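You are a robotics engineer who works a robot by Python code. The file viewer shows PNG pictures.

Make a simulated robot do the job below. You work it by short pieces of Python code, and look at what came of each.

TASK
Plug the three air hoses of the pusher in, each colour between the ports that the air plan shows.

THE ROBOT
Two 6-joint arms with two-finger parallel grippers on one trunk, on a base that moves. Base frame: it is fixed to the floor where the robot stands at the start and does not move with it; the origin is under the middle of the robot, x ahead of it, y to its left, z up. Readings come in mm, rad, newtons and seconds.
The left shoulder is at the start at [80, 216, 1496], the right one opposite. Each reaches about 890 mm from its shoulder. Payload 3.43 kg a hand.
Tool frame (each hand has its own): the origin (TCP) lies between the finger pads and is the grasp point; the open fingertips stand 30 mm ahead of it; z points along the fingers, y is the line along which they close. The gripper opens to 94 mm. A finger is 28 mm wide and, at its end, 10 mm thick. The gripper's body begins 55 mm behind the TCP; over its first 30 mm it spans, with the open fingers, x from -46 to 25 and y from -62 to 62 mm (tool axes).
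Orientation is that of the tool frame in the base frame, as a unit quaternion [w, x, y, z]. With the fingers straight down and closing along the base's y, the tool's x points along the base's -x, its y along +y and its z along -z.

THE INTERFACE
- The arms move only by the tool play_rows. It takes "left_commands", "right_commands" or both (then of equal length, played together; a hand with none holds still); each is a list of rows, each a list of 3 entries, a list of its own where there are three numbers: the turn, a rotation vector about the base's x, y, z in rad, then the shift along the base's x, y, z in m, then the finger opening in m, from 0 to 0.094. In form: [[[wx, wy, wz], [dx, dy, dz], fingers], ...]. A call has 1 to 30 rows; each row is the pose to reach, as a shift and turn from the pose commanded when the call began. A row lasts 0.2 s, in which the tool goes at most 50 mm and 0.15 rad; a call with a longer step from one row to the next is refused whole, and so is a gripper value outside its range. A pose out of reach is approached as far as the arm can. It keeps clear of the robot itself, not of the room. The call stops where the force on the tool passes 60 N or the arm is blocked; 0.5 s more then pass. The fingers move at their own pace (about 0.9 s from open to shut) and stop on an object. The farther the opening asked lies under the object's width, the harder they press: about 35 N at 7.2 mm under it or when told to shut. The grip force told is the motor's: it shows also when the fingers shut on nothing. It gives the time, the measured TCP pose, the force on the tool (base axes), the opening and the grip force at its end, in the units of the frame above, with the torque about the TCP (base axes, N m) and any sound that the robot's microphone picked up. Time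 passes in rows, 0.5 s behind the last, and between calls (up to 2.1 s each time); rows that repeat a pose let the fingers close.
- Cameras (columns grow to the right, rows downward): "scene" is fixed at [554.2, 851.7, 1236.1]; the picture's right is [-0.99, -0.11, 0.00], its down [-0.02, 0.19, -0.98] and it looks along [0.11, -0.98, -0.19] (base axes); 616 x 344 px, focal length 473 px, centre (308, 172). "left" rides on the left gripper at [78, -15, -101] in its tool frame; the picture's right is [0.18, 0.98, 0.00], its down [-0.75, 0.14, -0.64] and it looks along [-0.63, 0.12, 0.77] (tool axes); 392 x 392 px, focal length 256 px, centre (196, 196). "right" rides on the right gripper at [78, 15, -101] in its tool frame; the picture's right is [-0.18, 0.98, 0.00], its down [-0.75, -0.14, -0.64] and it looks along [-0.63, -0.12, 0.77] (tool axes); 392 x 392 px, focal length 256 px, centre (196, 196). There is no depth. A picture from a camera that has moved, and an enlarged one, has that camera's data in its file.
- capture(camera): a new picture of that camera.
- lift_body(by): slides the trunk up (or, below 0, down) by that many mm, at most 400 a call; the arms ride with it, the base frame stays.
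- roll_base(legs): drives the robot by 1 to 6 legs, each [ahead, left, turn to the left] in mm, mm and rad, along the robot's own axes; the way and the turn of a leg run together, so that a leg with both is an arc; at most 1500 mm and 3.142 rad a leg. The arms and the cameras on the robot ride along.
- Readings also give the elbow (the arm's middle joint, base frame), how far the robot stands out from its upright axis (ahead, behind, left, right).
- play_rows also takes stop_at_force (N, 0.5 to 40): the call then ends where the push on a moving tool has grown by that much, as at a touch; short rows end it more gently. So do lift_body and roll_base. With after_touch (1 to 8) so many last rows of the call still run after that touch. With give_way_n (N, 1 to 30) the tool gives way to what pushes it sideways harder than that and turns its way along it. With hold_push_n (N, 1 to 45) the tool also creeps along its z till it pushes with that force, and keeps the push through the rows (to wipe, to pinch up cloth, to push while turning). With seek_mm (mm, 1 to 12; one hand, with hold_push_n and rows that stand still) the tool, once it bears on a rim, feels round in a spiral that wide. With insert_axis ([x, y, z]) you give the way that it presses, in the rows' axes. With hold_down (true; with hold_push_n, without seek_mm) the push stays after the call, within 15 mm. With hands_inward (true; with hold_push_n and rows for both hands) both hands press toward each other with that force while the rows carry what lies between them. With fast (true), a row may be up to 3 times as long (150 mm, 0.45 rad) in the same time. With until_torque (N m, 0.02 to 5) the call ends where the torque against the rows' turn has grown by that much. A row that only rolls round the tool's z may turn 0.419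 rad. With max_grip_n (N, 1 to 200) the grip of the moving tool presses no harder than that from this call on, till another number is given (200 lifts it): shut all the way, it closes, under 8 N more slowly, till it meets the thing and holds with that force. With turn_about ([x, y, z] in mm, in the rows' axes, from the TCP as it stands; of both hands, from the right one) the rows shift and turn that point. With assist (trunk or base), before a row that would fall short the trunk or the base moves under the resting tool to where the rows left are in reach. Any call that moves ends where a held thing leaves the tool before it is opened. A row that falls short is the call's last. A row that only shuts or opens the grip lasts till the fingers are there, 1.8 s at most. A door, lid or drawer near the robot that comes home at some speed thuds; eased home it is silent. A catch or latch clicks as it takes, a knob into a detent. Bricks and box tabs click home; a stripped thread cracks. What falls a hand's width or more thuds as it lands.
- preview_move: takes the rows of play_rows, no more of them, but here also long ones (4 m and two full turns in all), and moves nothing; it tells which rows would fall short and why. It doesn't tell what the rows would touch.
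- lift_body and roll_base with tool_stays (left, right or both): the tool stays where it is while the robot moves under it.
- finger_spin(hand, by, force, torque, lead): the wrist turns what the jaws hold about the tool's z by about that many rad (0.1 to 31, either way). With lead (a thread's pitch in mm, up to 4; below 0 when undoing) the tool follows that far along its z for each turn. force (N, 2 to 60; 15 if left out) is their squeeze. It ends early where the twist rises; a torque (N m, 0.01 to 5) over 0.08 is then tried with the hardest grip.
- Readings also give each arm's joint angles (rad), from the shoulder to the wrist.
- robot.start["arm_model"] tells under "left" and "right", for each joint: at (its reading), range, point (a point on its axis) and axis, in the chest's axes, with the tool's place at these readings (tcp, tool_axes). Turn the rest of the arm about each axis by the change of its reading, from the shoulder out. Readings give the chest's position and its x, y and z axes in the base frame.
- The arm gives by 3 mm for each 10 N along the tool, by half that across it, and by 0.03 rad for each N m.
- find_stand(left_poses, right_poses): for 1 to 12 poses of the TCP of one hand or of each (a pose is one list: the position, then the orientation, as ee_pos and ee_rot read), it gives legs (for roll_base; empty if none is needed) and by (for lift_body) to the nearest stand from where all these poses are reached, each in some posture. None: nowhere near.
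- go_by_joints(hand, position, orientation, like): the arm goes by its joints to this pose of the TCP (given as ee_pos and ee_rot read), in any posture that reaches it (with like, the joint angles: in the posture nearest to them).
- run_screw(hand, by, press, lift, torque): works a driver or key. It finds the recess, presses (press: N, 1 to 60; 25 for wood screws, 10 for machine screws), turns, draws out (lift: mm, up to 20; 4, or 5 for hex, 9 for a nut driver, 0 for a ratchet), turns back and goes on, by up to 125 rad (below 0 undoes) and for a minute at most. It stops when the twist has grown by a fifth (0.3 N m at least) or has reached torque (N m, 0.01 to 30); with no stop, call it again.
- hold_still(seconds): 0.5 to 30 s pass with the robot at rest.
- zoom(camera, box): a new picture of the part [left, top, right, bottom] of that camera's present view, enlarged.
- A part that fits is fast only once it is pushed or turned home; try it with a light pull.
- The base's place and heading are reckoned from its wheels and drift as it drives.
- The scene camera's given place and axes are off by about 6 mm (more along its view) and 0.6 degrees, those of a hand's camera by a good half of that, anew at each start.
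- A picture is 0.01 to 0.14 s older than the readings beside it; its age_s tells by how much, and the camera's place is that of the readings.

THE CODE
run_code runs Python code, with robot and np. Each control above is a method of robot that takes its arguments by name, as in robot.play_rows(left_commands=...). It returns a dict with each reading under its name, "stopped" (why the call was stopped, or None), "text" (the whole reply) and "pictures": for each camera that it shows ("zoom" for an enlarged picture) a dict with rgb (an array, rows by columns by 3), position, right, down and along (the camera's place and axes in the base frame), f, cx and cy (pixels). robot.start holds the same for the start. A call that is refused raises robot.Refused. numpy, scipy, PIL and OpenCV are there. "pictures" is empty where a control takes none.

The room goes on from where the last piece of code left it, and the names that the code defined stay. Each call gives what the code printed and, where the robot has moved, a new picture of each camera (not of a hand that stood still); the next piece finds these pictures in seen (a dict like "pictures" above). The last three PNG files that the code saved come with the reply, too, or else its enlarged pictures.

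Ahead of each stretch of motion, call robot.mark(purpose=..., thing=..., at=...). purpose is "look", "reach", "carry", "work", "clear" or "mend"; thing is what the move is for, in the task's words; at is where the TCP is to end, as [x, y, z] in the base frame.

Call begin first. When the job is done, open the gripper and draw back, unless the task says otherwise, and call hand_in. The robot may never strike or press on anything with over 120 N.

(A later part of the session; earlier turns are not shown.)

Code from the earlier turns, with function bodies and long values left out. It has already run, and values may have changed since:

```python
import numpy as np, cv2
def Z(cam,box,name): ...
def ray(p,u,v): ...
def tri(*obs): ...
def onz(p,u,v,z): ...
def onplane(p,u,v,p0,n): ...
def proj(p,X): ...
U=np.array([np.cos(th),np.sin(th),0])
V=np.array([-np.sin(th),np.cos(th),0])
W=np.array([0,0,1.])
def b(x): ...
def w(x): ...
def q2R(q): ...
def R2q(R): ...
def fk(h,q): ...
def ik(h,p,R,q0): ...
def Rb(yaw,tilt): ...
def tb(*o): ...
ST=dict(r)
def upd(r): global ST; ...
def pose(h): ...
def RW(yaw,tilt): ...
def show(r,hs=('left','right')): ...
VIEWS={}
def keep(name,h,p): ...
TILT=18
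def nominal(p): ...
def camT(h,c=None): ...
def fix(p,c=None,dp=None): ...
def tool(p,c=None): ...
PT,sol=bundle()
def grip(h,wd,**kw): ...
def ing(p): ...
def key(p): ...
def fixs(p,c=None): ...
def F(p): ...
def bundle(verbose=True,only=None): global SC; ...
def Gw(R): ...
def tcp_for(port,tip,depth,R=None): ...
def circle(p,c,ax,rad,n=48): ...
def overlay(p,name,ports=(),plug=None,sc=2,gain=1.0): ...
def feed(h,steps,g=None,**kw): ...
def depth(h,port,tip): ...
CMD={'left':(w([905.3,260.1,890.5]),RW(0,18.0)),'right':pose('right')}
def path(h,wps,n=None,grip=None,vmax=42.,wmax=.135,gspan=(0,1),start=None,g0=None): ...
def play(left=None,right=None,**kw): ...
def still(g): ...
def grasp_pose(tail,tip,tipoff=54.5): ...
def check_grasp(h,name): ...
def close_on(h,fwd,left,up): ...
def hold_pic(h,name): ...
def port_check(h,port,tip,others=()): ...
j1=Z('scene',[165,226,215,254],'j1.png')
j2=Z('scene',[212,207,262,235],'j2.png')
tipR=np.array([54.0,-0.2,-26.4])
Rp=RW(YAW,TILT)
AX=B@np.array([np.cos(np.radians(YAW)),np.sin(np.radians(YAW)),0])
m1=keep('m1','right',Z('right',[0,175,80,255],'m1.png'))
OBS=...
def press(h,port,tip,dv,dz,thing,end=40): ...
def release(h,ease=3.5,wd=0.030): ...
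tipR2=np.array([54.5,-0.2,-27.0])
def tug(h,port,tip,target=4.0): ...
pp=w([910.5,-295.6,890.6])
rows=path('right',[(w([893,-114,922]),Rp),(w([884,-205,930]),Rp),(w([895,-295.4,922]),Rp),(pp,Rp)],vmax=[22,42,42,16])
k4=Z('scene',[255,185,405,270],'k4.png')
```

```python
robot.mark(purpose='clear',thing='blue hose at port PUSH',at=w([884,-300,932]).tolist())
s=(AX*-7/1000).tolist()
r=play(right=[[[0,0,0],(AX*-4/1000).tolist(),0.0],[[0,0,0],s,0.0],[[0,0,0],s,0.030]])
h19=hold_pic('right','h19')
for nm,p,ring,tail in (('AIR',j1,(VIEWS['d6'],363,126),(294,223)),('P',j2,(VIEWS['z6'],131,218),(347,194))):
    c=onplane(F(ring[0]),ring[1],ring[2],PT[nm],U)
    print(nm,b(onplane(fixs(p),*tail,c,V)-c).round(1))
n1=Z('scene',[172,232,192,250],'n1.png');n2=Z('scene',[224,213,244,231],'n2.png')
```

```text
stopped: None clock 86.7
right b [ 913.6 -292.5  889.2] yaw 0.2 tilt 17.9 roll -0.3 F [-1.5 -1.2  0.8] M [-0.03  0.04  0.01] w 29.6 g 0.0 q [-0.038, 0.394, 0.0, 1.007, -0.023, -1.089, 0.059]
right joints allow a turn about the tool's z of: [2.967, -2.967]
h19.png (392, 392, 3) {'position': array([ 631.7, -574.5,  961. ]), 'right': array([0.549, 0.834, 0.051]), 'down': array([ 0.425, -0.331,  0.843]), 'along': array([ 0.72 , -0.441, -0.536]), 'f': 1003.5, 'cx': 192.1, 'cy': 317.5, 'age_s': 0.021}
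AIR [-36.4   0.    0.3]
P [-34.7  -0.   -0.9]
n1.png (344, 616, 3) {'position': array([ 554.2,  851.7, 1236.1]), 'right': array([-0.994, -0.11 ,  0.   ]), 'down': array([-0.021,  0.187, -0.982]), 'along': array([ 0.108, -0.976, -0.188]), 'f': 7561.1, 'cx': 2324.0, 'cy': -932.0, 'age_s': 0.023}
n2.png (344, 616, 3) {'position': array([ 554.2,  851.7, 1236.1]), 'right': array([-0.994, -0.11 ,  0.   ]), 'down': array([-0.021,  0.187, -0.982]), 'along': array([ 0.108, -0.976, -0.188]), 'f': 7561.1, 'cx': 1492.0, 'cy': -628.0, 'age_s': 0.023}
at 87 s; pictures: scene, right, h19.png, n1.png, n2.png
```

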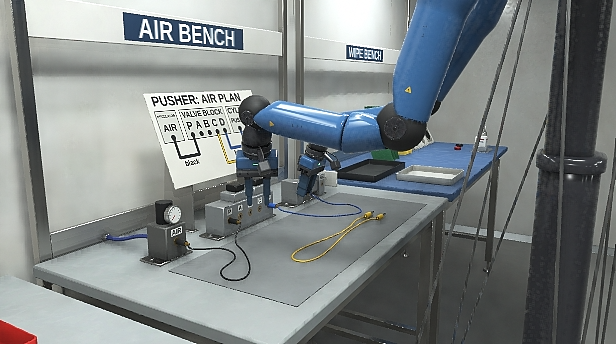

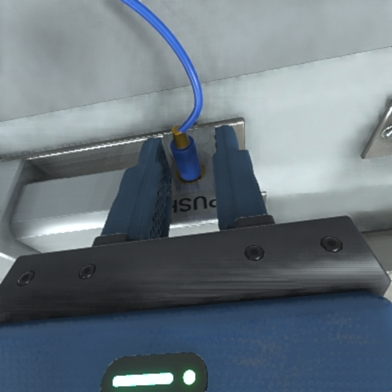

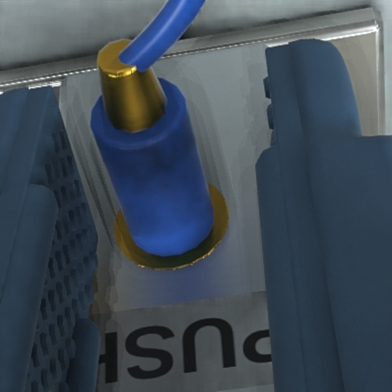

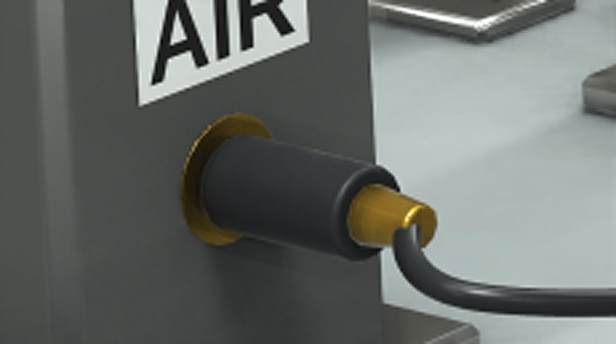

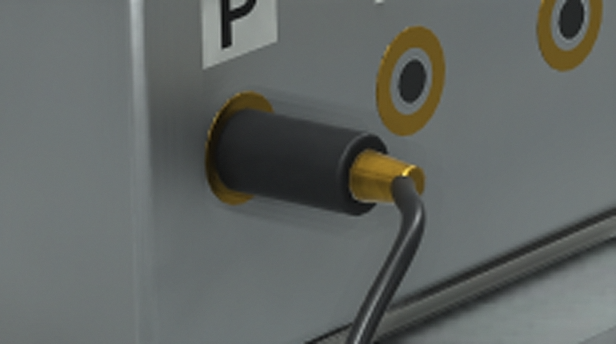

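```python
CMD['right']=pose('right');CMD['left']=pose('left')
pa=w([908.6,259.9,890.2]);Ra=RW(0.2,TILT)
lrows=path('left',[(w([865,235,945]),RW(-10,TILT)),(w([895,259.5,922]),Ra),(pa,Ra)],vmax=[40,30,16])
rrows=path('right',[(w([890,-297,925]),Rp),(w([825,-455,975]),RW(-25,TILT))],vmax=[22,35])
print(len(lrows),len(rrows))
robot.mark(purpose='mend',thing='black hose, press fully home in port AIR',at=pa.tolist())
r=play(left=lrows,right=rrows)
h20=hold_pic('left','h20')
R3=keep('R3','right',seen['right'])
```

```text
12 9
stopped: None clock 89.6
left b [909.3 257.5 888.4] yaw -0.5 tilt 17.6 roll 0.1 F [-0.3  1.  -1.2] M [ 0.02 -0.04  0.  ] w 29.9 g 0.0 q [0.276, 0.489, 0.0, 0.855, 0.101, -1.047, -0.337]
right b [ 824.  -456.4  975.3] yaw -25.0 tilt 18.2 roll 0.2 F [0.7 0.3 0.1] M [-0.02 -0.02 -0.02] w 29.4 g 0.1 q [0.291, 0.157, 0.0, 1.616, -0.047, -1.459, 0.159]
left joints allow a turn about the tool's z of: [2.618, -3.316]
right joints allow a turn about the tool's z of: [2.793, -3.142]
  meas-cmd [ 0.7 -2.4 -1.8] [ 0.09  0.38 -0.72]
  meas-cmd [-1.  -1.4  0.3] [ 0.13 -0.26  0.03]
h20.png (392, 392, 3) {'position': array([835. , -93.2, 961.1]), 'right': array([ 0.236,  0.97 , -0.054]), 'down': array([ 0.535, -0.083,  0.841]), 'along': array([ 0.811, -0.228, -0.539]), 'f': 1003.5, 'cx': 199.9, 'cy': 317.5, 'age_s': 0.038}
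at 90 s; pictures: scene, right, left, h20.png
```

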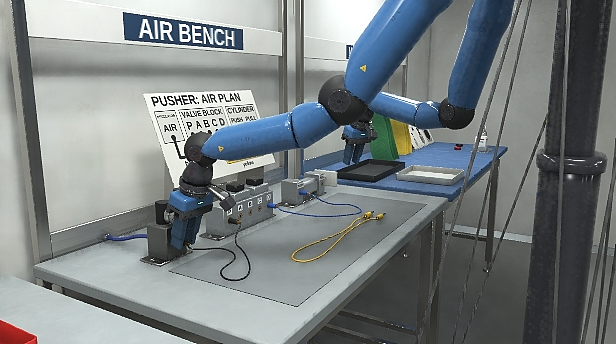

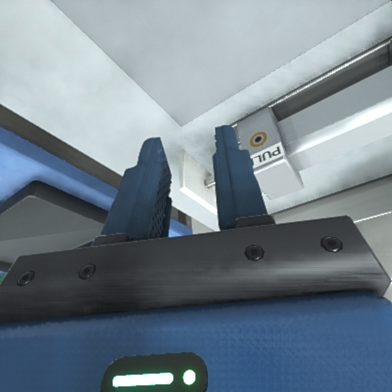

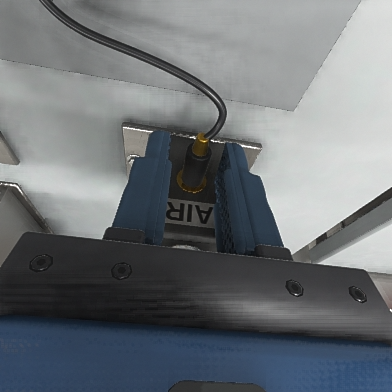

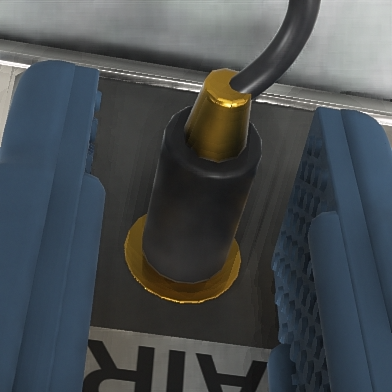

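```python
r=close_on('left',0.0,1.2,1.2)
r=feed('left',[AX*x for x in (2.5,5,7.5,9.5,11,11)],stop_at_force=24)
h21=hold_pic('left','h21')
o3=keep('o3','right',Z('right',[225,105,295,175],'o3.png'))
k5=Z('scene',[350,202,400,230],'k5.png');k5['hand']='scene'
```

```text
stopped: None clock 90.4
left b [909.8 259.6 890.8] yaw -0.3 tilt 17.8 roll 0.1 F [ 0.8 -0.1 -0.3] M [0.01 0.04 0.02] w 12.5 g 34.9 q [0.278, 0.49, 0.0, 0.857, 0.101, -1.052, -0.339]
left joints allow a turn about the tool's z of: [2.618, -3.316]
  meas-cmd [ 0.9 -0.3  0.3] [ 0.06 -0.04 -0.13]
stopped: None clock 91.8
left b [910.5 260.2 892.7] yaw -0.3 tilt 17.3 roll -0.0 F [-15.6  -1.5   4.8] M [0.03 0.25 0.06] w 12.5 g 35.3 q [0.276, 0.52, 0.0, 0.805, 0.103, -1.04, -0.339]
left joints allow a turn about the tool's z of: [2.618, -3.316]
h21.png (392, 392, 3) {'position': array([839.2, -94.4, 965.4]), 'right': array([ 0.235,  0.971, -0.056]), 'down': array([ 0.542, -0.083,  0.837]), 'along': array([ 0.807, -0.227, -0.545]), 'f': 1003.5, 'cx': 199.9, 'cy': 317.5, 'age_s': 0.017}
o3.png (392, 392, 3) {'position': array([ 514.8, -657.3, 1048.3]), 'right': array([0.85 , 0.523, 0.063]), 'down': array([ 0.233, -0.481,  0.845]), 'along': array([ 0.472, -0.703, -0.531]), 'f': 1433.5, 'cx': -162.4, 'cy': 509.6, 'age_s': 0.045}
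k5.png (344, 616, 3) {'position': array([ 554.2,  851.7, 1236.1]), 'right': array([-0.994, -0.11 ,  0.   ]), 'down': array([-0.021,  0.187, -0.982]), 'along': array([ 0.108, -0.976, -0.188]), 'f': 5805.8, 'cx': -515.1, 'cy': -368.6, 'age_s': 0.013}
at 92 s; pictures: scene, left, h21.png, o3.png, k5.png
```

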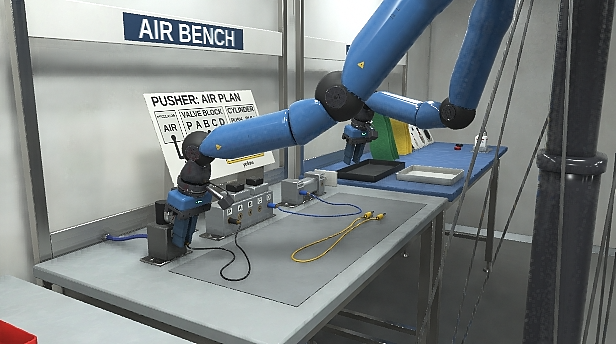

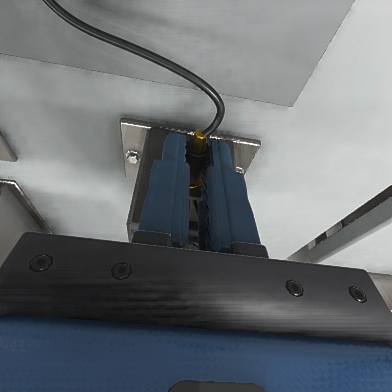

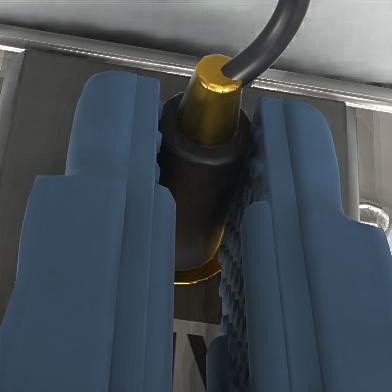

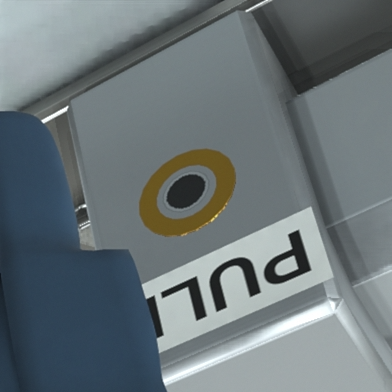

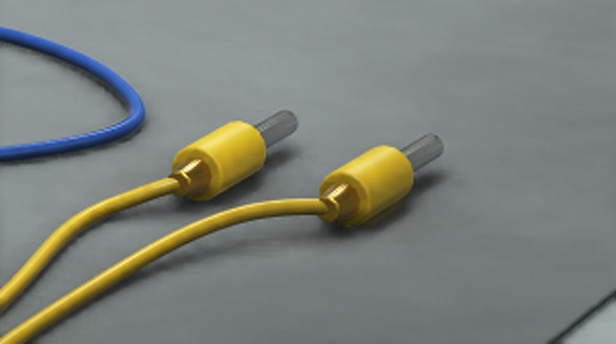

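```python
for n,(u,v) in dict(yf_tail=(178,185),yf_tip=(293,119),yn_tail=(328,209),yn_tip=(440,143)).items(): print(n,b(onz(F(k5),u,v,829.5)).round(1))
robot.mark(purpose='clear',thing='black hose at port AIR',at=w([884,255,932]).tolist())
s=(AX*-8.5/1000).tolist()
r=play(left=[[[0,0,0],(AX*-5/1000).tolist(),0.0],[[0,0,0],s,0.0],[[0,0,0],s,0.030]])
h22=hold_pic('left','h22')
CMD['left']=pose('left')
pg,Rg,yaw=grasp_pose([688.0,-252.2],[685.5,-319.0]);print(b(pg),yaw)
rows=path('left',[(w([885,255,932]),RW(-3,TILT)),(w([780,0,950]),RW(-50,TILT)),(pg-Rg[:,2]*28,Rg)],vmax=[25,44,40])
print(len(rows),robot.preview_move(left_commands=rows)['text'])
robot.mark(purpose='reach',thing='yellow hose, far plug',at=pg.tolist())
r=play(left=rows)
g5=keep('g5','left',Z('left',[135,80,255,200],'g5.png'))
g=ing(g5);dz=828.9-pose('left')[0][2];print(dz,[proj(g,[x,0,dz]).round(0) for x in(-13+8.6,54+8.6)])
```

```text
yf_tail [ 688.2 -251.9  829.5]
yf_tip [ 686.7 -320.2  829.5]
yn_tail [ 649.4 -252.   829.5]
yn_tip [ 647.  -319.   829.5]
stopped: None clock 93.3
left b [910.8 262.2 890.7] yaw -0.4 tilt 17.8 roll 0.1 F [0.5 1.8 0. ] M [-0.02  0.01 -0.01] w 29.7 g 0.1 q [0.279, 0.494, 0.0, 0.85, 0.103, -1.045, -0.34]
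left joints allow a turn about the tool's z of: [2.618, -3.316]
h22.png (392, 392, 3) {'position': array([838.1, -92.8, 963.1]), 'right': array([ 0.236,  0.97 , -0.053]), 'down': array([ 0.53 , -0.083,  0.844]), 'along': array([ 0.814, -0.227, -0.534]), 'f': 1003.5, 'cx': 199.9, 'cy': 317.5, 'age_s': 0.031}
[ 687.539 -264.515  855.2  ] -92.14330283243518
21 every row is in reach
stopped: None clock 97.7
left b [ 688.7 -257.7  880.8] yaw -91.8 tilt 17.9 roll -0.2 F [-0.6  0.5 -0.5] M [ 0.03  0.01 -0.03] w 29.7 g 0.1 q [-0.771, 0.293, 0.0, 1.131, 0.248, -1.225, -0.908]
left joints allow a turn about the tool's z of: [2.094, -3.84]
  meas-cmd [ 0.8 -1.8 -1. ] [0.13 0.18 0.39]
g5.png (392, 392, 3) {'position': array([ 561.3, -407.4,  952.6]), 'right': array([ 0.964, -0.26 , -0.058]), 'down': array([-0.092, -0.531,  0.842]), 'along': array([-0.25 , -0.807, -0.536]), 'f': 836.2, 'cx': 199.3, 'cy': 378.9, 'age_s': 0.039}
-51.89999999999998 [array([214., 109.]), array([162., 322.])]
at 98 s; pictures: scene, left, h22.png, g5.png
```

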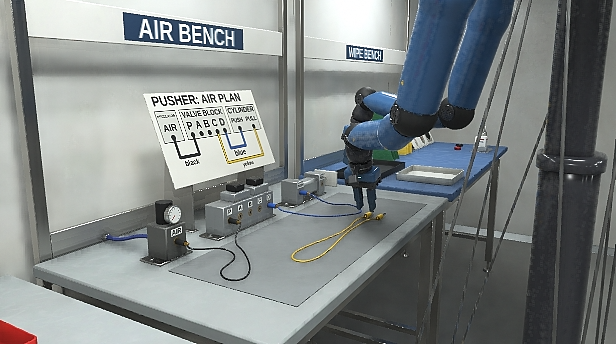

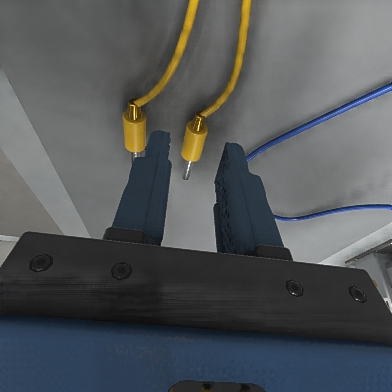

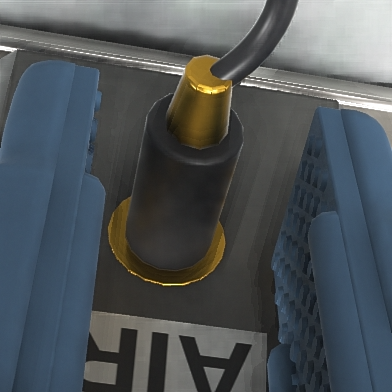

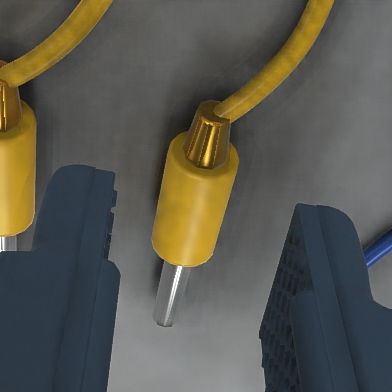

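```python
t1=onz(g,212,112,dz);t2=onz(g,164,324,dz);print(t1,t2,'blue hose',onz(ing(keep('L5','left',seen['left'])),248,158,dz-4))
s=Gw(pose('left')[1])@np.array([(t1[0]+t2[0])/2-20.8,(t1[1]+t2[1])/2,dz+25.4]);print(b(s))
r=feed('left',[s*x for x in (.2,.5,.78,.94,1)])
g6=check_grasp('left','g6')
g=ing(g6);print([proj(g,[x,0,-26.3]).round(0) for x in(-13,54)])
```

```text
[ -3.616  -0.147 -51.9  ] [ 63.513   0.651 -51.9  ] blue hose [ 31.092  42.423 -55.9  ]
[ -0.11   -9.091 -26.521]
stopped: None clock 99.0
left b [ 687.7 -266.8  855.2] yaw -91.7 tilt 18.0 roll 0.0 F [-0.3 -0.9 -0.6] M [ 0.03 -0.01  0.  ] w 29.7 g 0.0 q [-0.785, 0.346, 0.0, 0.969, 0.258, -1.114, -0.922]
left joints allow a turn about the tool's z of: [2.094, -3.84]
  meas-cmd [-0.4 -0.9  0.4] [-0.06 -0.1   0.22]
g6.png (392, 392, 3) {'position': array([ 558. , -414.8,  927.6]), 'right': array([ 0.964, -0.259, -0.059]), 'down': array([-0.091, -0.53 ,  0.843]), 'along': array([-0.25 , -0.807, -0.535]), 'f': 836.2, 'cx': 182.9, 'cy': 313.6, 'age_s': 0.02}
[array([200., 111.]), array([142., 327.])]
at 99 s; pictures: scene, left, g6.png
```

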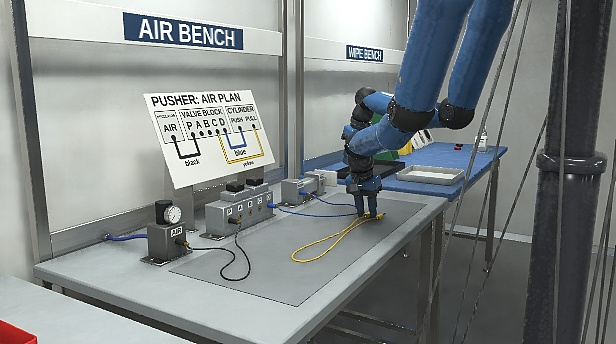

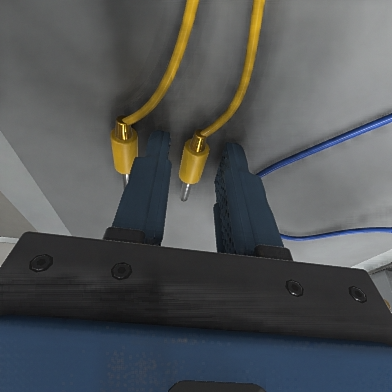

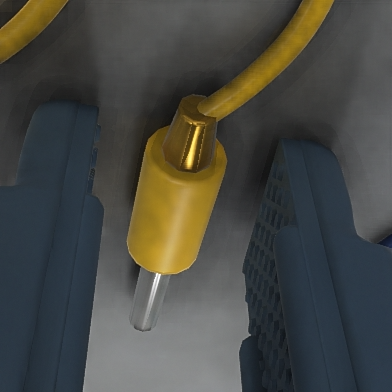

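```python
r=close_on('left',0.0,-0.3,-1.0)
h23=hold_pic('left','h23')
tipL=np.array([54.2,-0.4,-26.4])
if 11<ST['left_width']<14:
    robot.mark(purpose='carry',thing='yellow hose to port C',at=tcp_for('C',tipL,-8).tolist())
    rows=path('left',[(w([692,-255,892]),RW(-84,TILT)),(w([775,-125,912]),RW(-38,TILT)),(tcp_for('C',tipL,-32)+W*1.5,Rp),(tcp_for('C',tipL,-8)+W*.7,Rp)],vmax=[30,42,42,16])
    print(len(rows),robot.preview_move(left_commands=rows)['text'])
    r=play(left=rows)
    print(depth('left','C',tipL))
    hp,sp=port_check('left','C',tipL,['B'])
```

```text
stopped: None clock 99.6
left b [ 688.1 -266.   855.2] yaw -91.7 tilt 18.0 roll 0.0 F [0.6 0.8 0.2] M [ 0.   -0.01  0.02] w 12.6 g 34.5 q [-0.785, 0.344, 0.0, 0.969, 0.258, -1.112, -0.923]
left joints allow a turn about the tool's z of: [2.094, -3.84]
  meas-cmd [0.5 0.3 1.2] [-0.03 -0.05  0.11]
h23.png (392, 392, 3) {'position': array([ 557.3, -415.2,  926.4]), 'right': array([ 0.964, -0.259, -0.059]), 'down': array([-0.091, -0.53 ,  0.843]), 'along': array([-0.249, -0.808, -0.534]), 'f': 1003.5, 'cx': 199.9, 'cy': 317.5, 'age_s': 0.035}
21 every row is in reach
stopped: None clock 104.1
left b [873.6 -65.2 893.2] yaw -0.0 tilt 18.1 roll -0.4 F [1.2 0.6 0.3] M [-0.01 -0.    0.  ] w 12.6 g 34.8 q [-0.398, 0.393, 0.0, 1.019, -0.124, -1.119, 0.421]
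left joints allow a turn about the tool's z of: [3.316, -2.443]
  meas-cmd [0.7 0.6 1.8] [-0.37 -0.06 -0.33]
[-7.3  0.1  2.5]
tmp.png (392, 392, 3) {'position': array([ 673.7, -378.8,  965.1]), 'right': array([ 0.23 ,  0.972, -0.06 ]), 'down': array([ 0.532, -0.074,  0.843]), 'along': array([ 0.815, -0.225, -0.534]), 'f': 836.2, 'cx': 248.3, 'cy': 215.6, 'age_s': 0.026}
tmp.png (344, 616, 3) {'position': array([ 554.2,  851.7, 1236.1]), 'right': array([-0.994, -0.11 ,  0.   ]), 'down': array([-0.021,  0.187, -0.982]), 'along': array([ 0.108, -0.976, -0.188]), 'f': 4781.3, 'cx': 722.8, 'cy': -192.2, 'age_s': 0.023}
at 104 s; pictures: scene, left, h23.png, o1.png, o2.png
```

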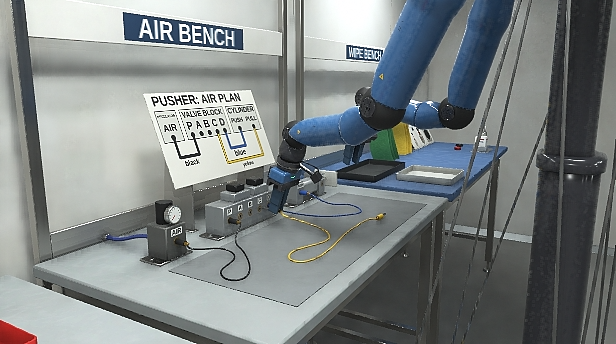

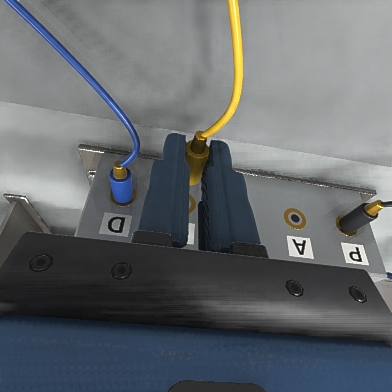

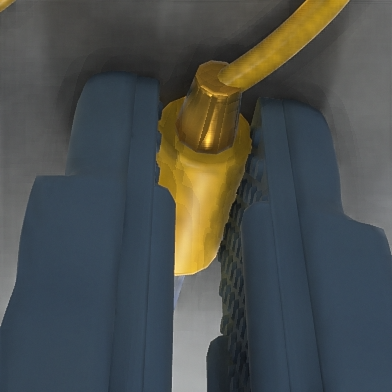

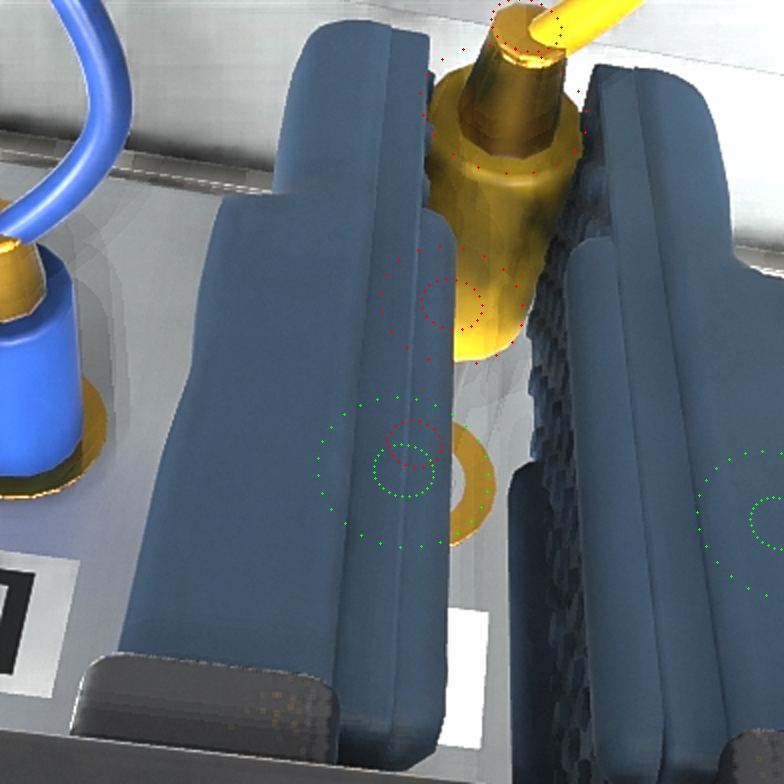

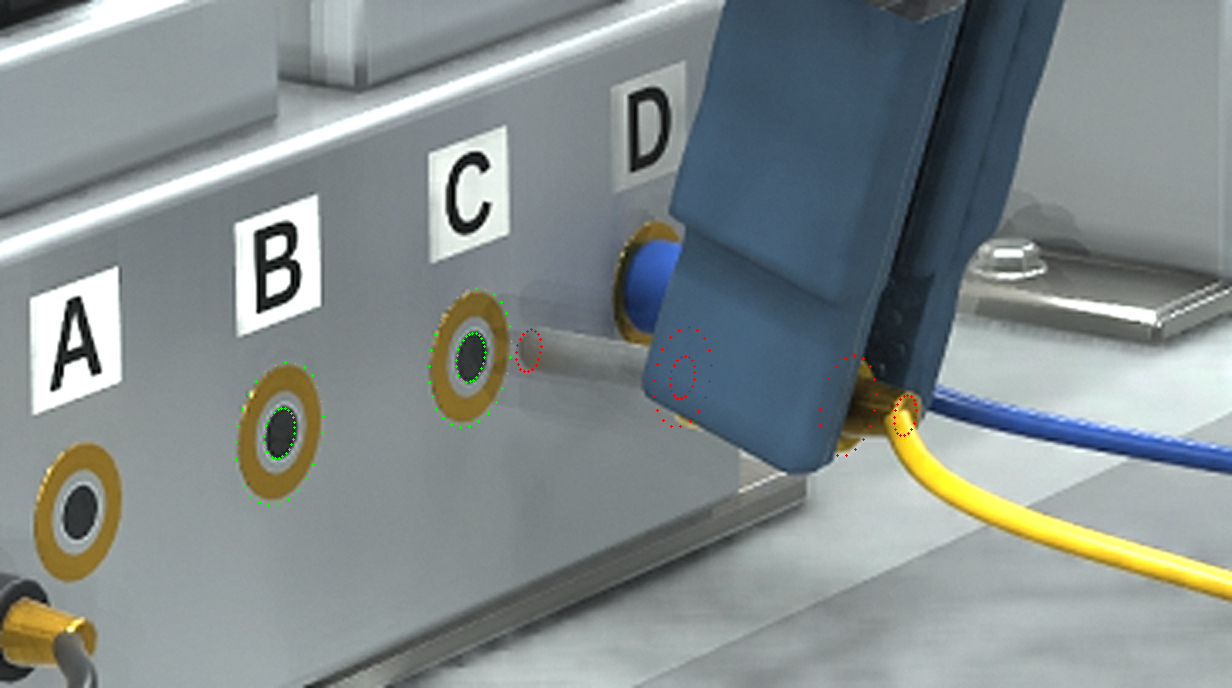

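```python
tipL=np.array([55.0,-0.4,-26.2])
r=press('left','C',tipL,1.2,-1.5,'yellow hose into port C',end=40)
h24=hold_pic('left','h24')
```

```text
stopped: None clock 107.3
left b [911.9 -65.4 891.5] yaw 0.2 tilt 17.4 roll -0.1 F [-15.7  -0.3   4.6] M [-0.02  0.17  0.06] w 12.6 g 35.4 q [-0.365, 0.569, 0.0, 0.717, -0.119, -1.004, 0.4]
left joints allow a turn about the tool's z of: [3.316, -2.618]
heard: snap
depth [31.4  0.2  0.4]
h24.png (392, 392, 3) {'position': array([ 709.6, -392.2,  964.1]), 'right': array([ 0.229,  0.972, -0.056]), 'down': array([ 0.538, -0.078,  0.839]), 'along': array([ 0.811, -0.223, -0.541]), 'f': 1003.5, 'cx': 199.9, 'cy': 317.5, 'age_s': 0.02}
at 107 s; pictures: scene, left, h24.png
```

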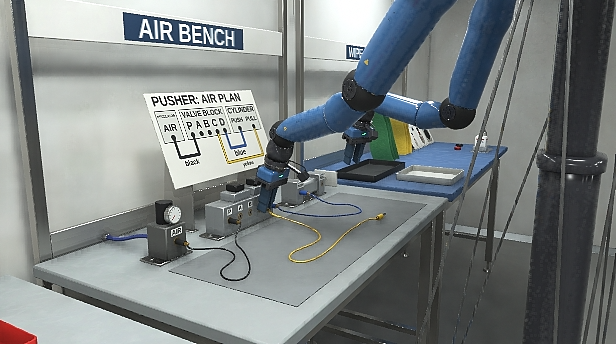

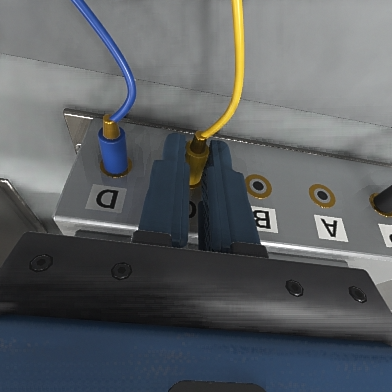

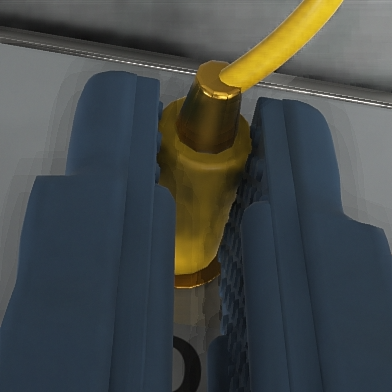

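```python
r=tug('left','C',tipL,3.5)
h25=hold_pic('left','h25')
k6=Z('scene',[350,202,400,230],'k6.png');k6['hand']='scene'
```

```text
stopped: None clock 108.6
left b [911.5 -65.1 891. ] yaw -0.2 tilt 18.2 roll -0.4 F [ 3.4 -1.8 -0.7] M [-0.05  0.04 -0.02] w 12.6 g 35.0 q [-0.367, 0.534, 0.0, 0.778, -0.119, -1.014, 0.396]
left joints allow a turn about the tool's z of: [3.316, -2.618]
depth [31.4  0.   0.7]
h25.png (392, 392, 3) {'position': array([ 708.5, -391. ,  961.1]), 'right': array([ 0.232,  0.971, -0.064]), 'down': array([ 0.531, -0.071,  0.844]), 'along': array([ 0.815, -0.23 , -0.532]), 'f': 1003.5, 'cx': 199.9, 'cy': 317.5, 'age_s': 0.018}
k6.png (344, 616, 3) {'position': array([ 554.2,  851.7, 1236.1]), 'right': array([-0.994, -0.11 ,  0.   ]), 'down': array([-0.021,  0.187, -0.982]), 'along': array([ 0.108, -0.976, -0.188]), 'f': 5805.8, 'cx': -515.1, 'cy': -368.6, 'age_s': 0.014}
at 109 s; pictures: scene, h25.png, k6.png
```

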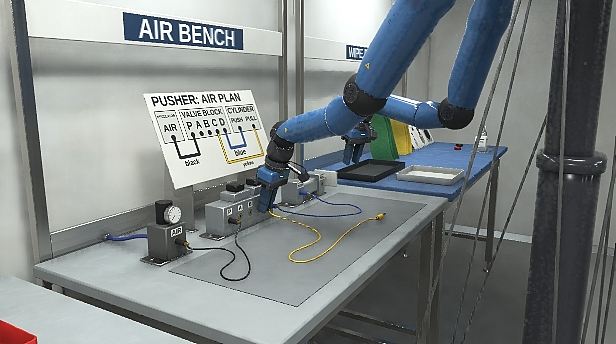

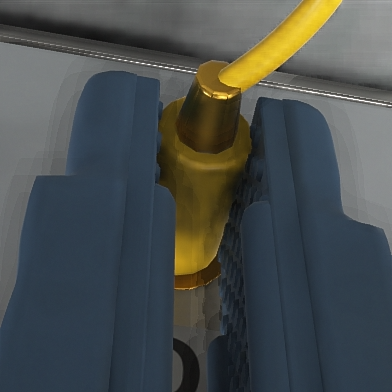

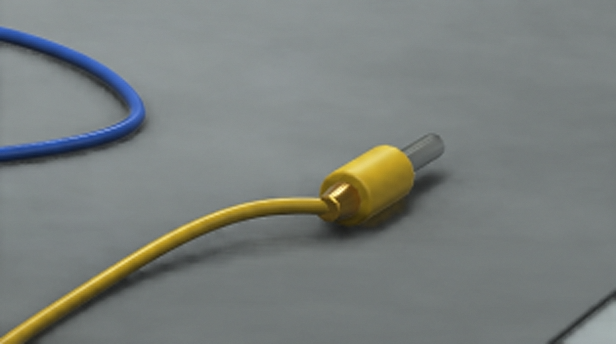

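```python
robot.mark(purpose='clear',thing='yellow hose at port C',at=w([760,110,1040]).tolist())
r=release('left',1.5,0.026)
h26=hold_pic('left','h26')
pg,Rg,yaw=grasp_pose([649.6,-251.6],[647.1,-318.6]);print(b(pg),yaw)
lrows=path('left',[(w([888,-63,930]),Rp),(w([760,110,1040]),RW(0,TILT))],vmax=[22,38],grip=.094,gspan=(.4,1))
rrows=path('right',[(w([690,-300,935]),RW(-78,TILT)),(pg-Rg[:,2]*28,Rg)],vmax=[32,22])
print(len(lrows),len(rrows),robot.preview_move(left_commands=lrows)['text'],robot.preview_move(right_commands=rrows)['text'])
robot.mark(purpose='reach',thing='yellow hose, second plug',at=pg.tolist())
r=play(left=lrows,right=rrows)
g7=keep('g7','right',Z('right',[140,80,260,200],'g7.png'))
g=ing(g7);dz=829.5-pose('right')[0][2];print(dz,[proj(g,[x,0,dz]).round(0) for x in(-13+8.6,54+8.6)])
```

```text
stopped: None clock 109.8
left b [909.1 -64.8 889. ] yaw 0.2 tilt 18.0 roll 0.1 F [-0.2 -0.5 -0.6] M [ 0.01  0.03 -0.02] w 25.5 g 0.1 q [-0.368, 0.543, 0.0, 0.759, -0.127, -1.011, 0.408]
left joints allow a turn about the tool's z of: [3.316, -2.618]
  meas-cmd [-1.6 -0.7 -1.8] [0.24 0.08 0.04]
h26.png (392, 392, 3) {'position': array([ 708.2, -392.5,  962.1]), 'right': array([ 0.226,  0.973, -0.058]), 'down': array([ 0.533, -0.074,  0.843]), 'along': array([ 0.816, -0.221, -0.535]), 'f': 1003.5, 'cx': 199.9, 'cy': 317.5, 'age_s': 0.015}
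[ 649.137 -264.015  855.2  ] -92.13691085375724
11 14 every row is in reach every row is in reach
stopped: None clock 112.9
left b [ 760.   108.8 1038.7] yaw -0.1 tilt 18.5 roll -0.1 F [ 0.3 -0.3  0.3] M [ 0.   -0.01  0.04] w 93.5 g 0.0 q [-0.026, -0.021, 0.0, 2.033, 0.0, -1.689, 0.01]
right b [ 649.7 -254.9  884.2] yaw -92.1 tilt 18.4 roll 0.1 F [ 0.  -0.3  0. ] M [ 0.02 -0.02  0.01] w 29.4 g 0.0 q [-0.41, -0.119, 0.0, 1.641, -0.288, -1.663, 2.026]
left joints allow a turn about the tool's z of: [2.967, -2.967]
right joints allow a turn about the tool's z of: [0.873, -4.887]
  meas-cmd [ 0.  -1.2 -1.3] [-0.15 -0.49 -0.13]
  meas-cmd [0.2 0.4 2.4] [-0.42 -0.06  0.06]
g7.png (392, 392, 3) {'position': array([ 553.7, -403.1,  953. ]), 'right': array([ 0.812, -0.581,  0.057]), 'down': array([-0.348, -0.403,  0.847]), 'along': array([-0.468, -0.707, -0.529]), 'f': 836.2, 'cx': 182.9, 'cy': 378.9, 'age_s': 0.021}
-54.700000000000045 [array([149.,  82.]), array([205., 298.])]
at 113 s; pictures: scene, right, left, h26.png, g7.png
```

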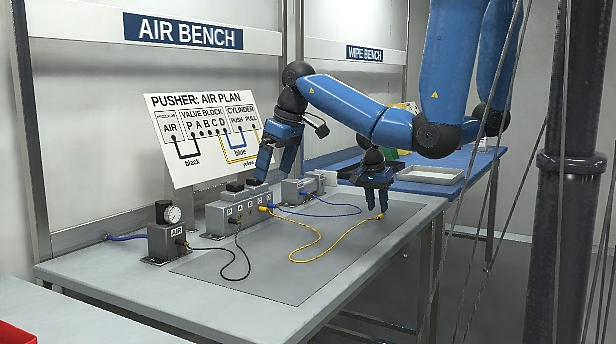

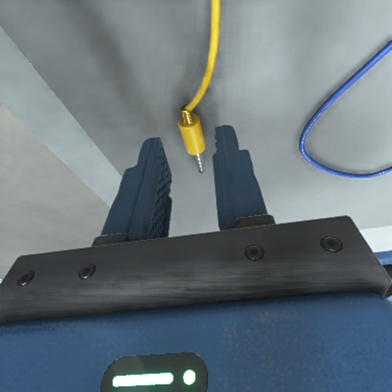

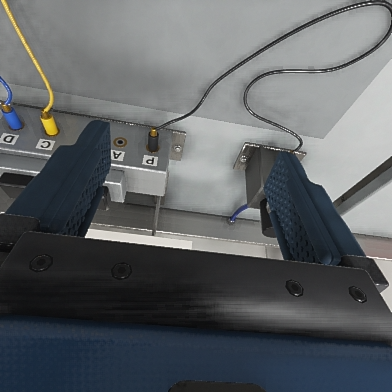

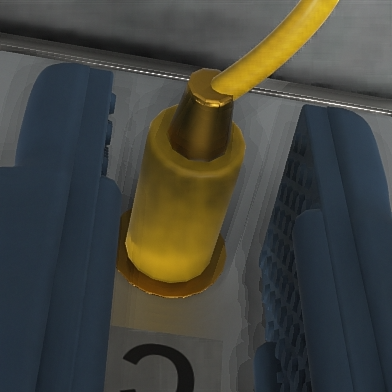

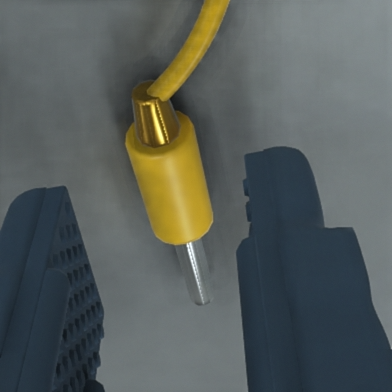

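```python
OBS+=[('o3','PULL',186,190)]
sol=bundle(only=['PUSH','PULL'])
g=ing(g7);dz=-53.6
t1=onz(g,145,93,dz);t2=onz(g,202,303,dz);print(t1,t2)
# the hand leans 0.4 deg more than the grip frame assumes
s=Gw(Rg)@np.array([(t1[0]+t2[0])/2-20.8,(t1[1]+t2[1])/2,dz+25.4]);print(b(s))
r=feed('right',[s*x for x in (.2,.5,.78,.94,1)])
g8=check_grasp('right','g8')
g=ing(g8);print([proj(g,[x,0,-26.3]).round(0) for x in(-13,54)])
```

```text
cal {'left': array([-1.145, -0.208,  0.157, -0.003,  0.001,  0.   ]), 'right': array([-0.445,  2.378, -2.092,  0.004, -0.004,  0.003])} scene [-17.285   7.234  -2.22    0.006   0.004   0.01 ] finger [13.715 29.582  0.929] face 934.787611846481 normal yaw 0.3387316503213736 rms 0.408100988362469
PULL [ 937.9 -446.4  864.2]
PUSH [ 937.1 -296.3  864.4]
[('b1', 'bn_tip', [1.9, -0.2]), ('z5', 'ln_tail', [-2.4, -0.6])]
[ -2.995  -1.01  -53.6  ] [ 63.17   -0.833 -53.6  ]
[ -1.267  -9.247 -28.2  ]
stopped: None clock 114.0
right b [ 647.7 -264.3  853.9] yaw -91.9 tilt 18.3 roll 0.0 F [0.1 0.5 0.6] M [ 0.01 -0.01 -0.03] w 29.4 g 0.1 q [-0.384, -0.117, 0.0, 1.546, -0.288, -1.567, 2.028]
right joints allow a turn about the tool's z of: [0.873, -4.887]
  meas-cmd [-0.6  0.1 -0.9] [-0.06  0.02  0.18]
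g8.png (392, 392, 3) {'position': array([ 547.7, -409.3,  924.8]), 'right': array([ 0.813, -0.58 ,  0.059]), 'down': array([-0.35 , -0.404,  0.845]), 'along': array([-0.466, -0.708, -0.531]), 'f': 836.2, 'cx': 209.1, 'cy': 313.6, 'age_s': 0.035}
[array([169.,  91.]), array([234., 310.])]
at 114 s; pictures: scene, right, g8.png
```

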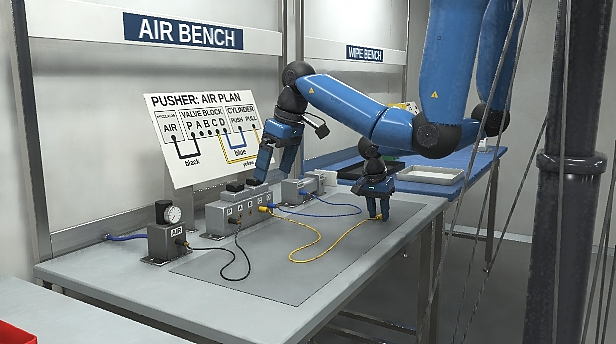

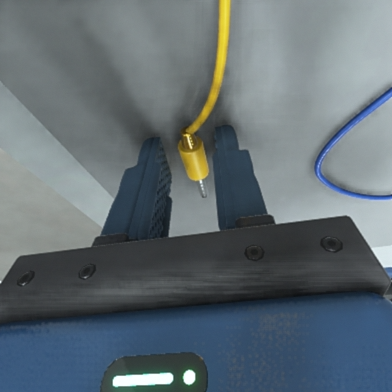

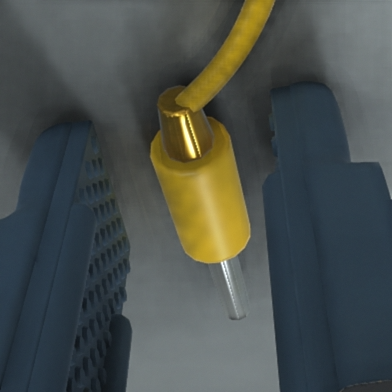

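```python
r=close_on('right',0.4,0.7,0.0)
h27=hold_pic('right','h27')
tipR=np.array([54.5,-0.2,-25.6])
if 11<ST['right_width']<14:
    robot.mark(purpose='carry',thing='yellow hose to port PULL',at=tcp_for('PULL',tipR,-8).tolist())
    rows=path('right',[(w([652,-285,888]),RW(-86,TILT)),(w([745,-415,903]),RW(-38,TILT)),(tcp_for('PULL',tipR,-32)+W*1,Rp),(tcp_for('PULL',tipR,-8)+W*.5,Rp)],vmax=[30,42,42,16])
    print(len(rows),robot.preview_move(right_commands=rows)['text'])
    r=play(right=rows)
    print(depth('right','PULL',tipR))
    hp,sp=port_check('right','PULL',tipR,['PUSH'])
```

```text
stopped: None clock 115.2
right b [ 647.9 -264.5  854.8] yaw -92.0 tilt 18.2 roll 0.1 F [-1.4  0.5  2. ] M [ 0.01  0.01 -0.04] w 12.5 g 35.0 q [-0.379, -0.115, 0.0, 1.545, -0.288, -1.566, 2.023]
right joints allow a turn about the tool's z of: [0.873, -4.887]
h27.png (392, 392, 3) {'position': array([ 547.8, -411.6,  926. ]), 'right': array([ 0.813, -0.58 ,  0.056]), 'down': array([-0.348, -0.405,  0.846]), 'along': array([-0.468, -0.707, -0.531]), 'f': 1003.5, 'cx': 192.1, 'cy': 317.5, 'age_s': 0.033}
21 every row is in reach
stopped: None clock 119.7
right b [ 875.5 -446.   890.3] yaw 0.1 tilt 17.7 roll 0.2 F [-0.3  0.3 -0.6] M [ 0.02 -0.01  0.  ] w 12.5 g 35.0 q [0.302, 0.326, 0.0, 1.114, 0.098, -1.147, -0.312]
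right joints allow a turn about the tool's z of: [3.316, -2.618]
  meas-cmd [0.1 0.5 0. ] [ 0.24  0.32 -0.21]
[-8.   0.4  0.2]
tmp.png (392, 392, 3) {'position': array([ 534.8, -703.1,  962.9]), 'right': array([0.549, 0.833, 0.06 ]), 'down': array([ 0.424, -0.34 ,  0.84 ]), 'along': array([ 0.72 , -0.436, -0.54 ]), 'f': 836.2, 'cx': 143.7, 'cy': 215.6, 'age_s': 0.024}
tmp.png (344, 616, 3) {'position': array([ 554.2,  851.7, 1236.1]), 'right': array([-0.994, -0.11 ,  0.   ]), 'down': array([-0.021,  0.187, -0.982]), 'along': array([ 0.108, -0.976, -0.188]), 'f': 4781.3, 'cx': 85.4, 'cy': 60.7, 'age_s': 0.026}
at 120 s; pictures: scene, right, h27.png, o1.png, o2.png
```

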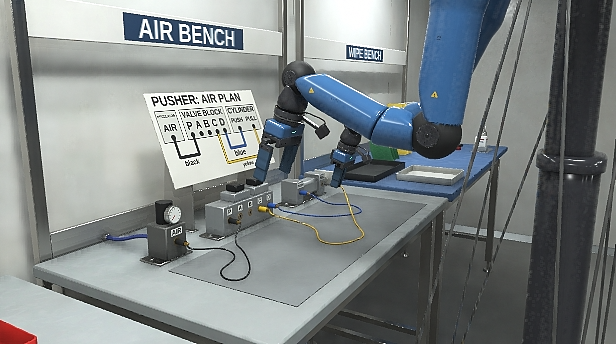

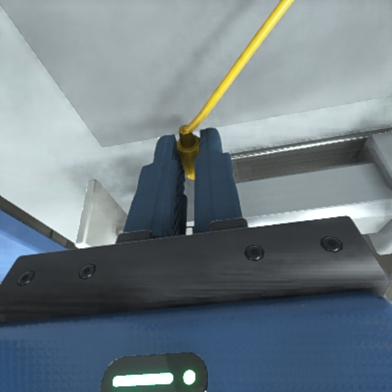

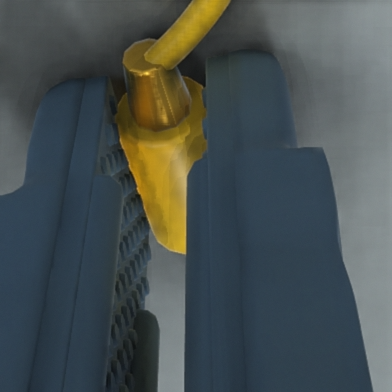

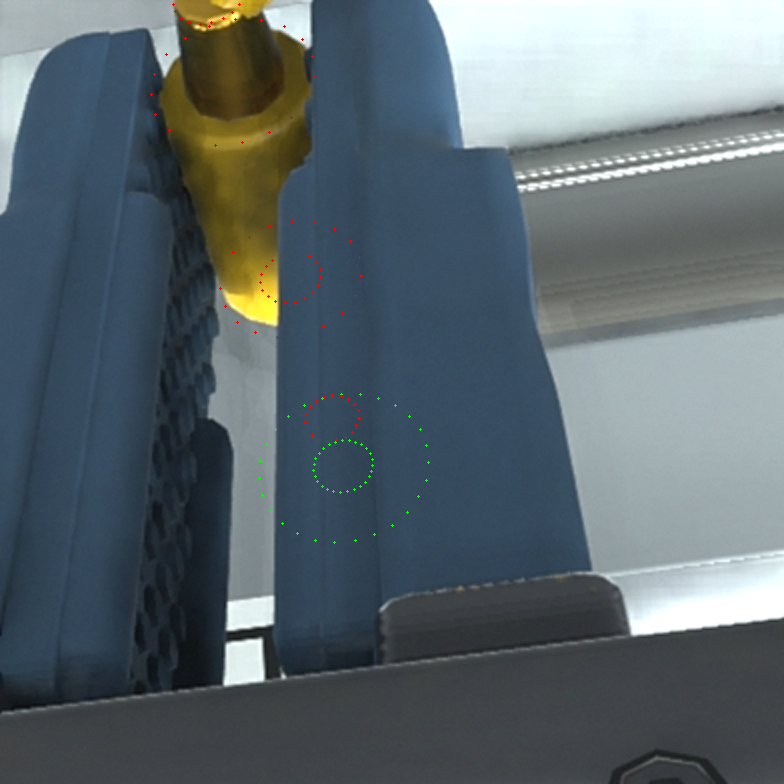

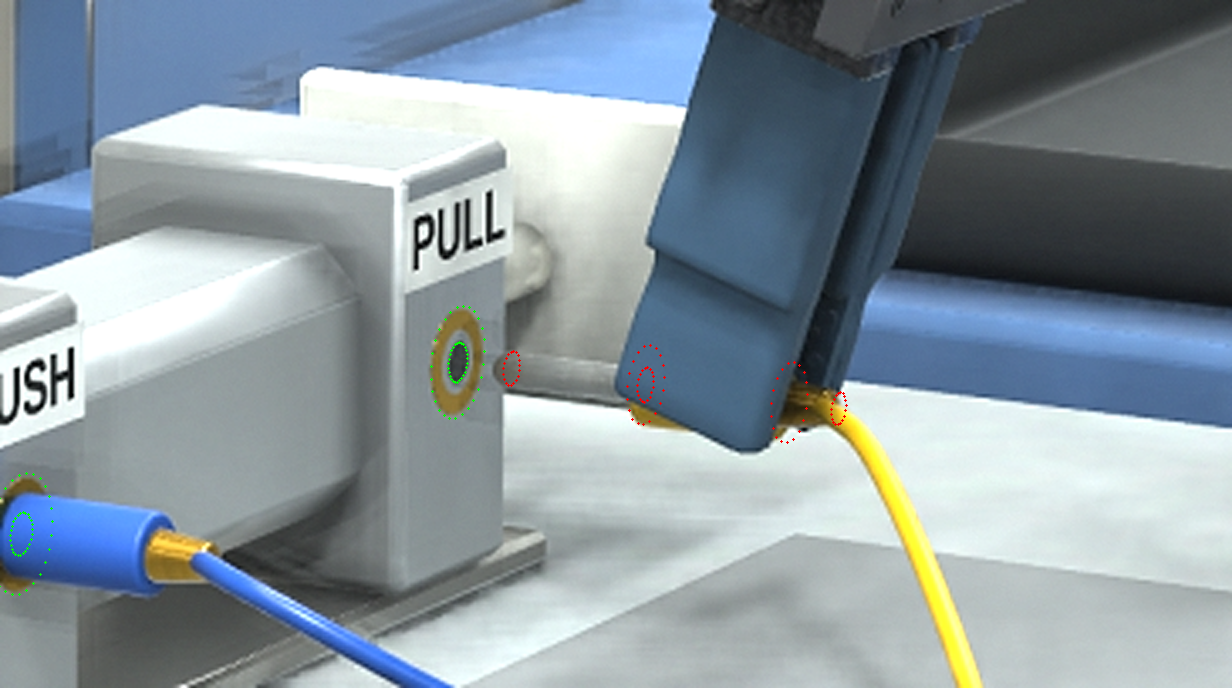

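```python
def onface(p,u,v): return b(onplane(F(p),u,v,PT['PULL'],AX)-PT['PULL']).round(1)
print('m1 ring',onface(m1,138,246),'L1 corner',onface(m1,88,362),'L2 corner',onface(m1,41,367),'label edge',onface(m1,100,337))
print('o3 ring',onface(o3,186,190),'L1 corner',onface(o3,186,293),'label edge',onface(o3,200,253))
print('now corner',onface(hp,134,315),'label edge',onface(hp,125,299))
```

```text
m1 ring [ 0.  -0.1 -0.1] L1 corner [ 0.  -2.5 20.1] L2 corner [  0.1 -11.   19.9] label edge [ 0.  -1.7 15.9]
o3 ring [-0.  0. -0.] L1 corner [ 0.  -4.6 22.2] label edge [ 0.  -0.4 15.2]
now corner [  0.1 -10.   19.7] label edge [  0.1 -11.8  15.4]
at 120 s; pictures: none, as the robot has not moved
```

```python
tipR=np.array([55.3,-0.2,-26.0])
r=press('right','PULL',tipR,0.8,0.3,'yellow hose into port PULL',end=40)
h28=hold_pic('right','h28')
```

```text
stopped: None clock 122.9
right b [ 913.9 -444.6  890.5] yaw 0.1 tilt 16.9 roll 0.2 F [-20.6  -1.5   5.5] M [-0.06  0.14 -0.02] w 12.5 g 34.9 q [0.274, 0.485, 0.0, 0.862, 0.089, -1.068, -0.29]
right joints allow a turn about the tool's z of: [3.316, -2.618]
heard: snap
depth [30.8  1.8 -0.7]
h28.png (392, 392, 3) {'position': array([ 571.2, -716.9,  964.3]), 'right': array([0.551, 0.833, 0.057]), 'down': array([ 0.432, -0.343,  0.834]), 'along': array([ 0.714, -0.435, -0.549]), 'f': 1003.5, 'cx': 192.1, 'cy': 317.5, 'age_s': 0.018}
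at 123 s; pictures: scene, right, left, h28.png
```

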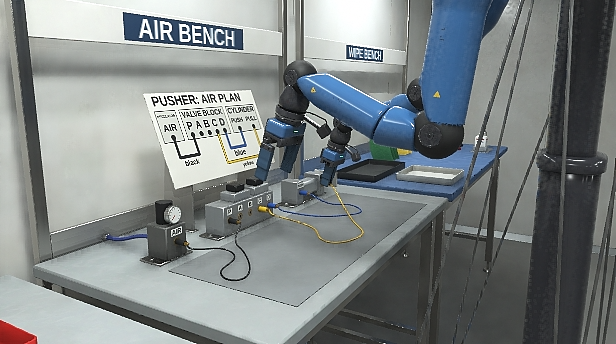

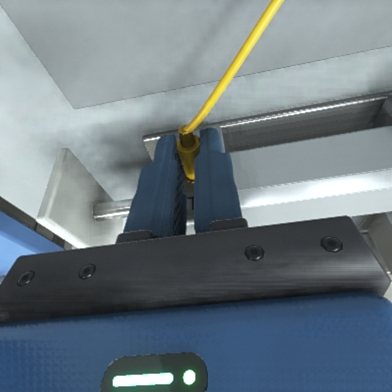

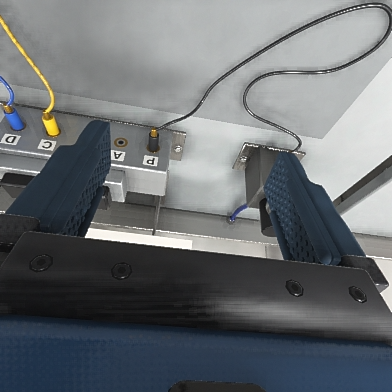

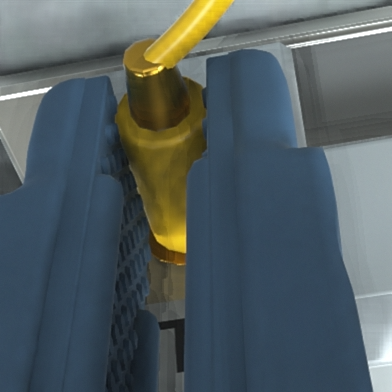

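```python
r=tug('right','PULL',tipR,3.0)
h29=hold_pic('right','h29')
```

```text
stopped: None clock 124.2
right b [ 913.  -444.9  891.5] yaw -0.1 tilt 17.7 roll 0.2 F [ 6.2 -1.  -3.3] M [-0.07 -0.04 -0.01] w 12.5 g 35.0 q [0.279, 0.449, 0.0, 0.927, 0.094, -1.075, -0.297]
right joints allow a turn about the tool's z of: [3.316, -2.618]
depth [30.3  1.3  1.1]
h29.png (392, 392, 3) {'position': array([ 570.3, -717.1,  961.4]), 'right': array([0.549, 0.834, 0.061]), 'down': array([ 0.42 , -0.338,  0.842]), 'along': array([ 0.723, -0.436, -0.536]), 'f': 1003.5, 'cx': 192.1, 'cy': 317.5, 'age_s': 0.015}
at 124 s; pictures: scene, left, h29.png
```

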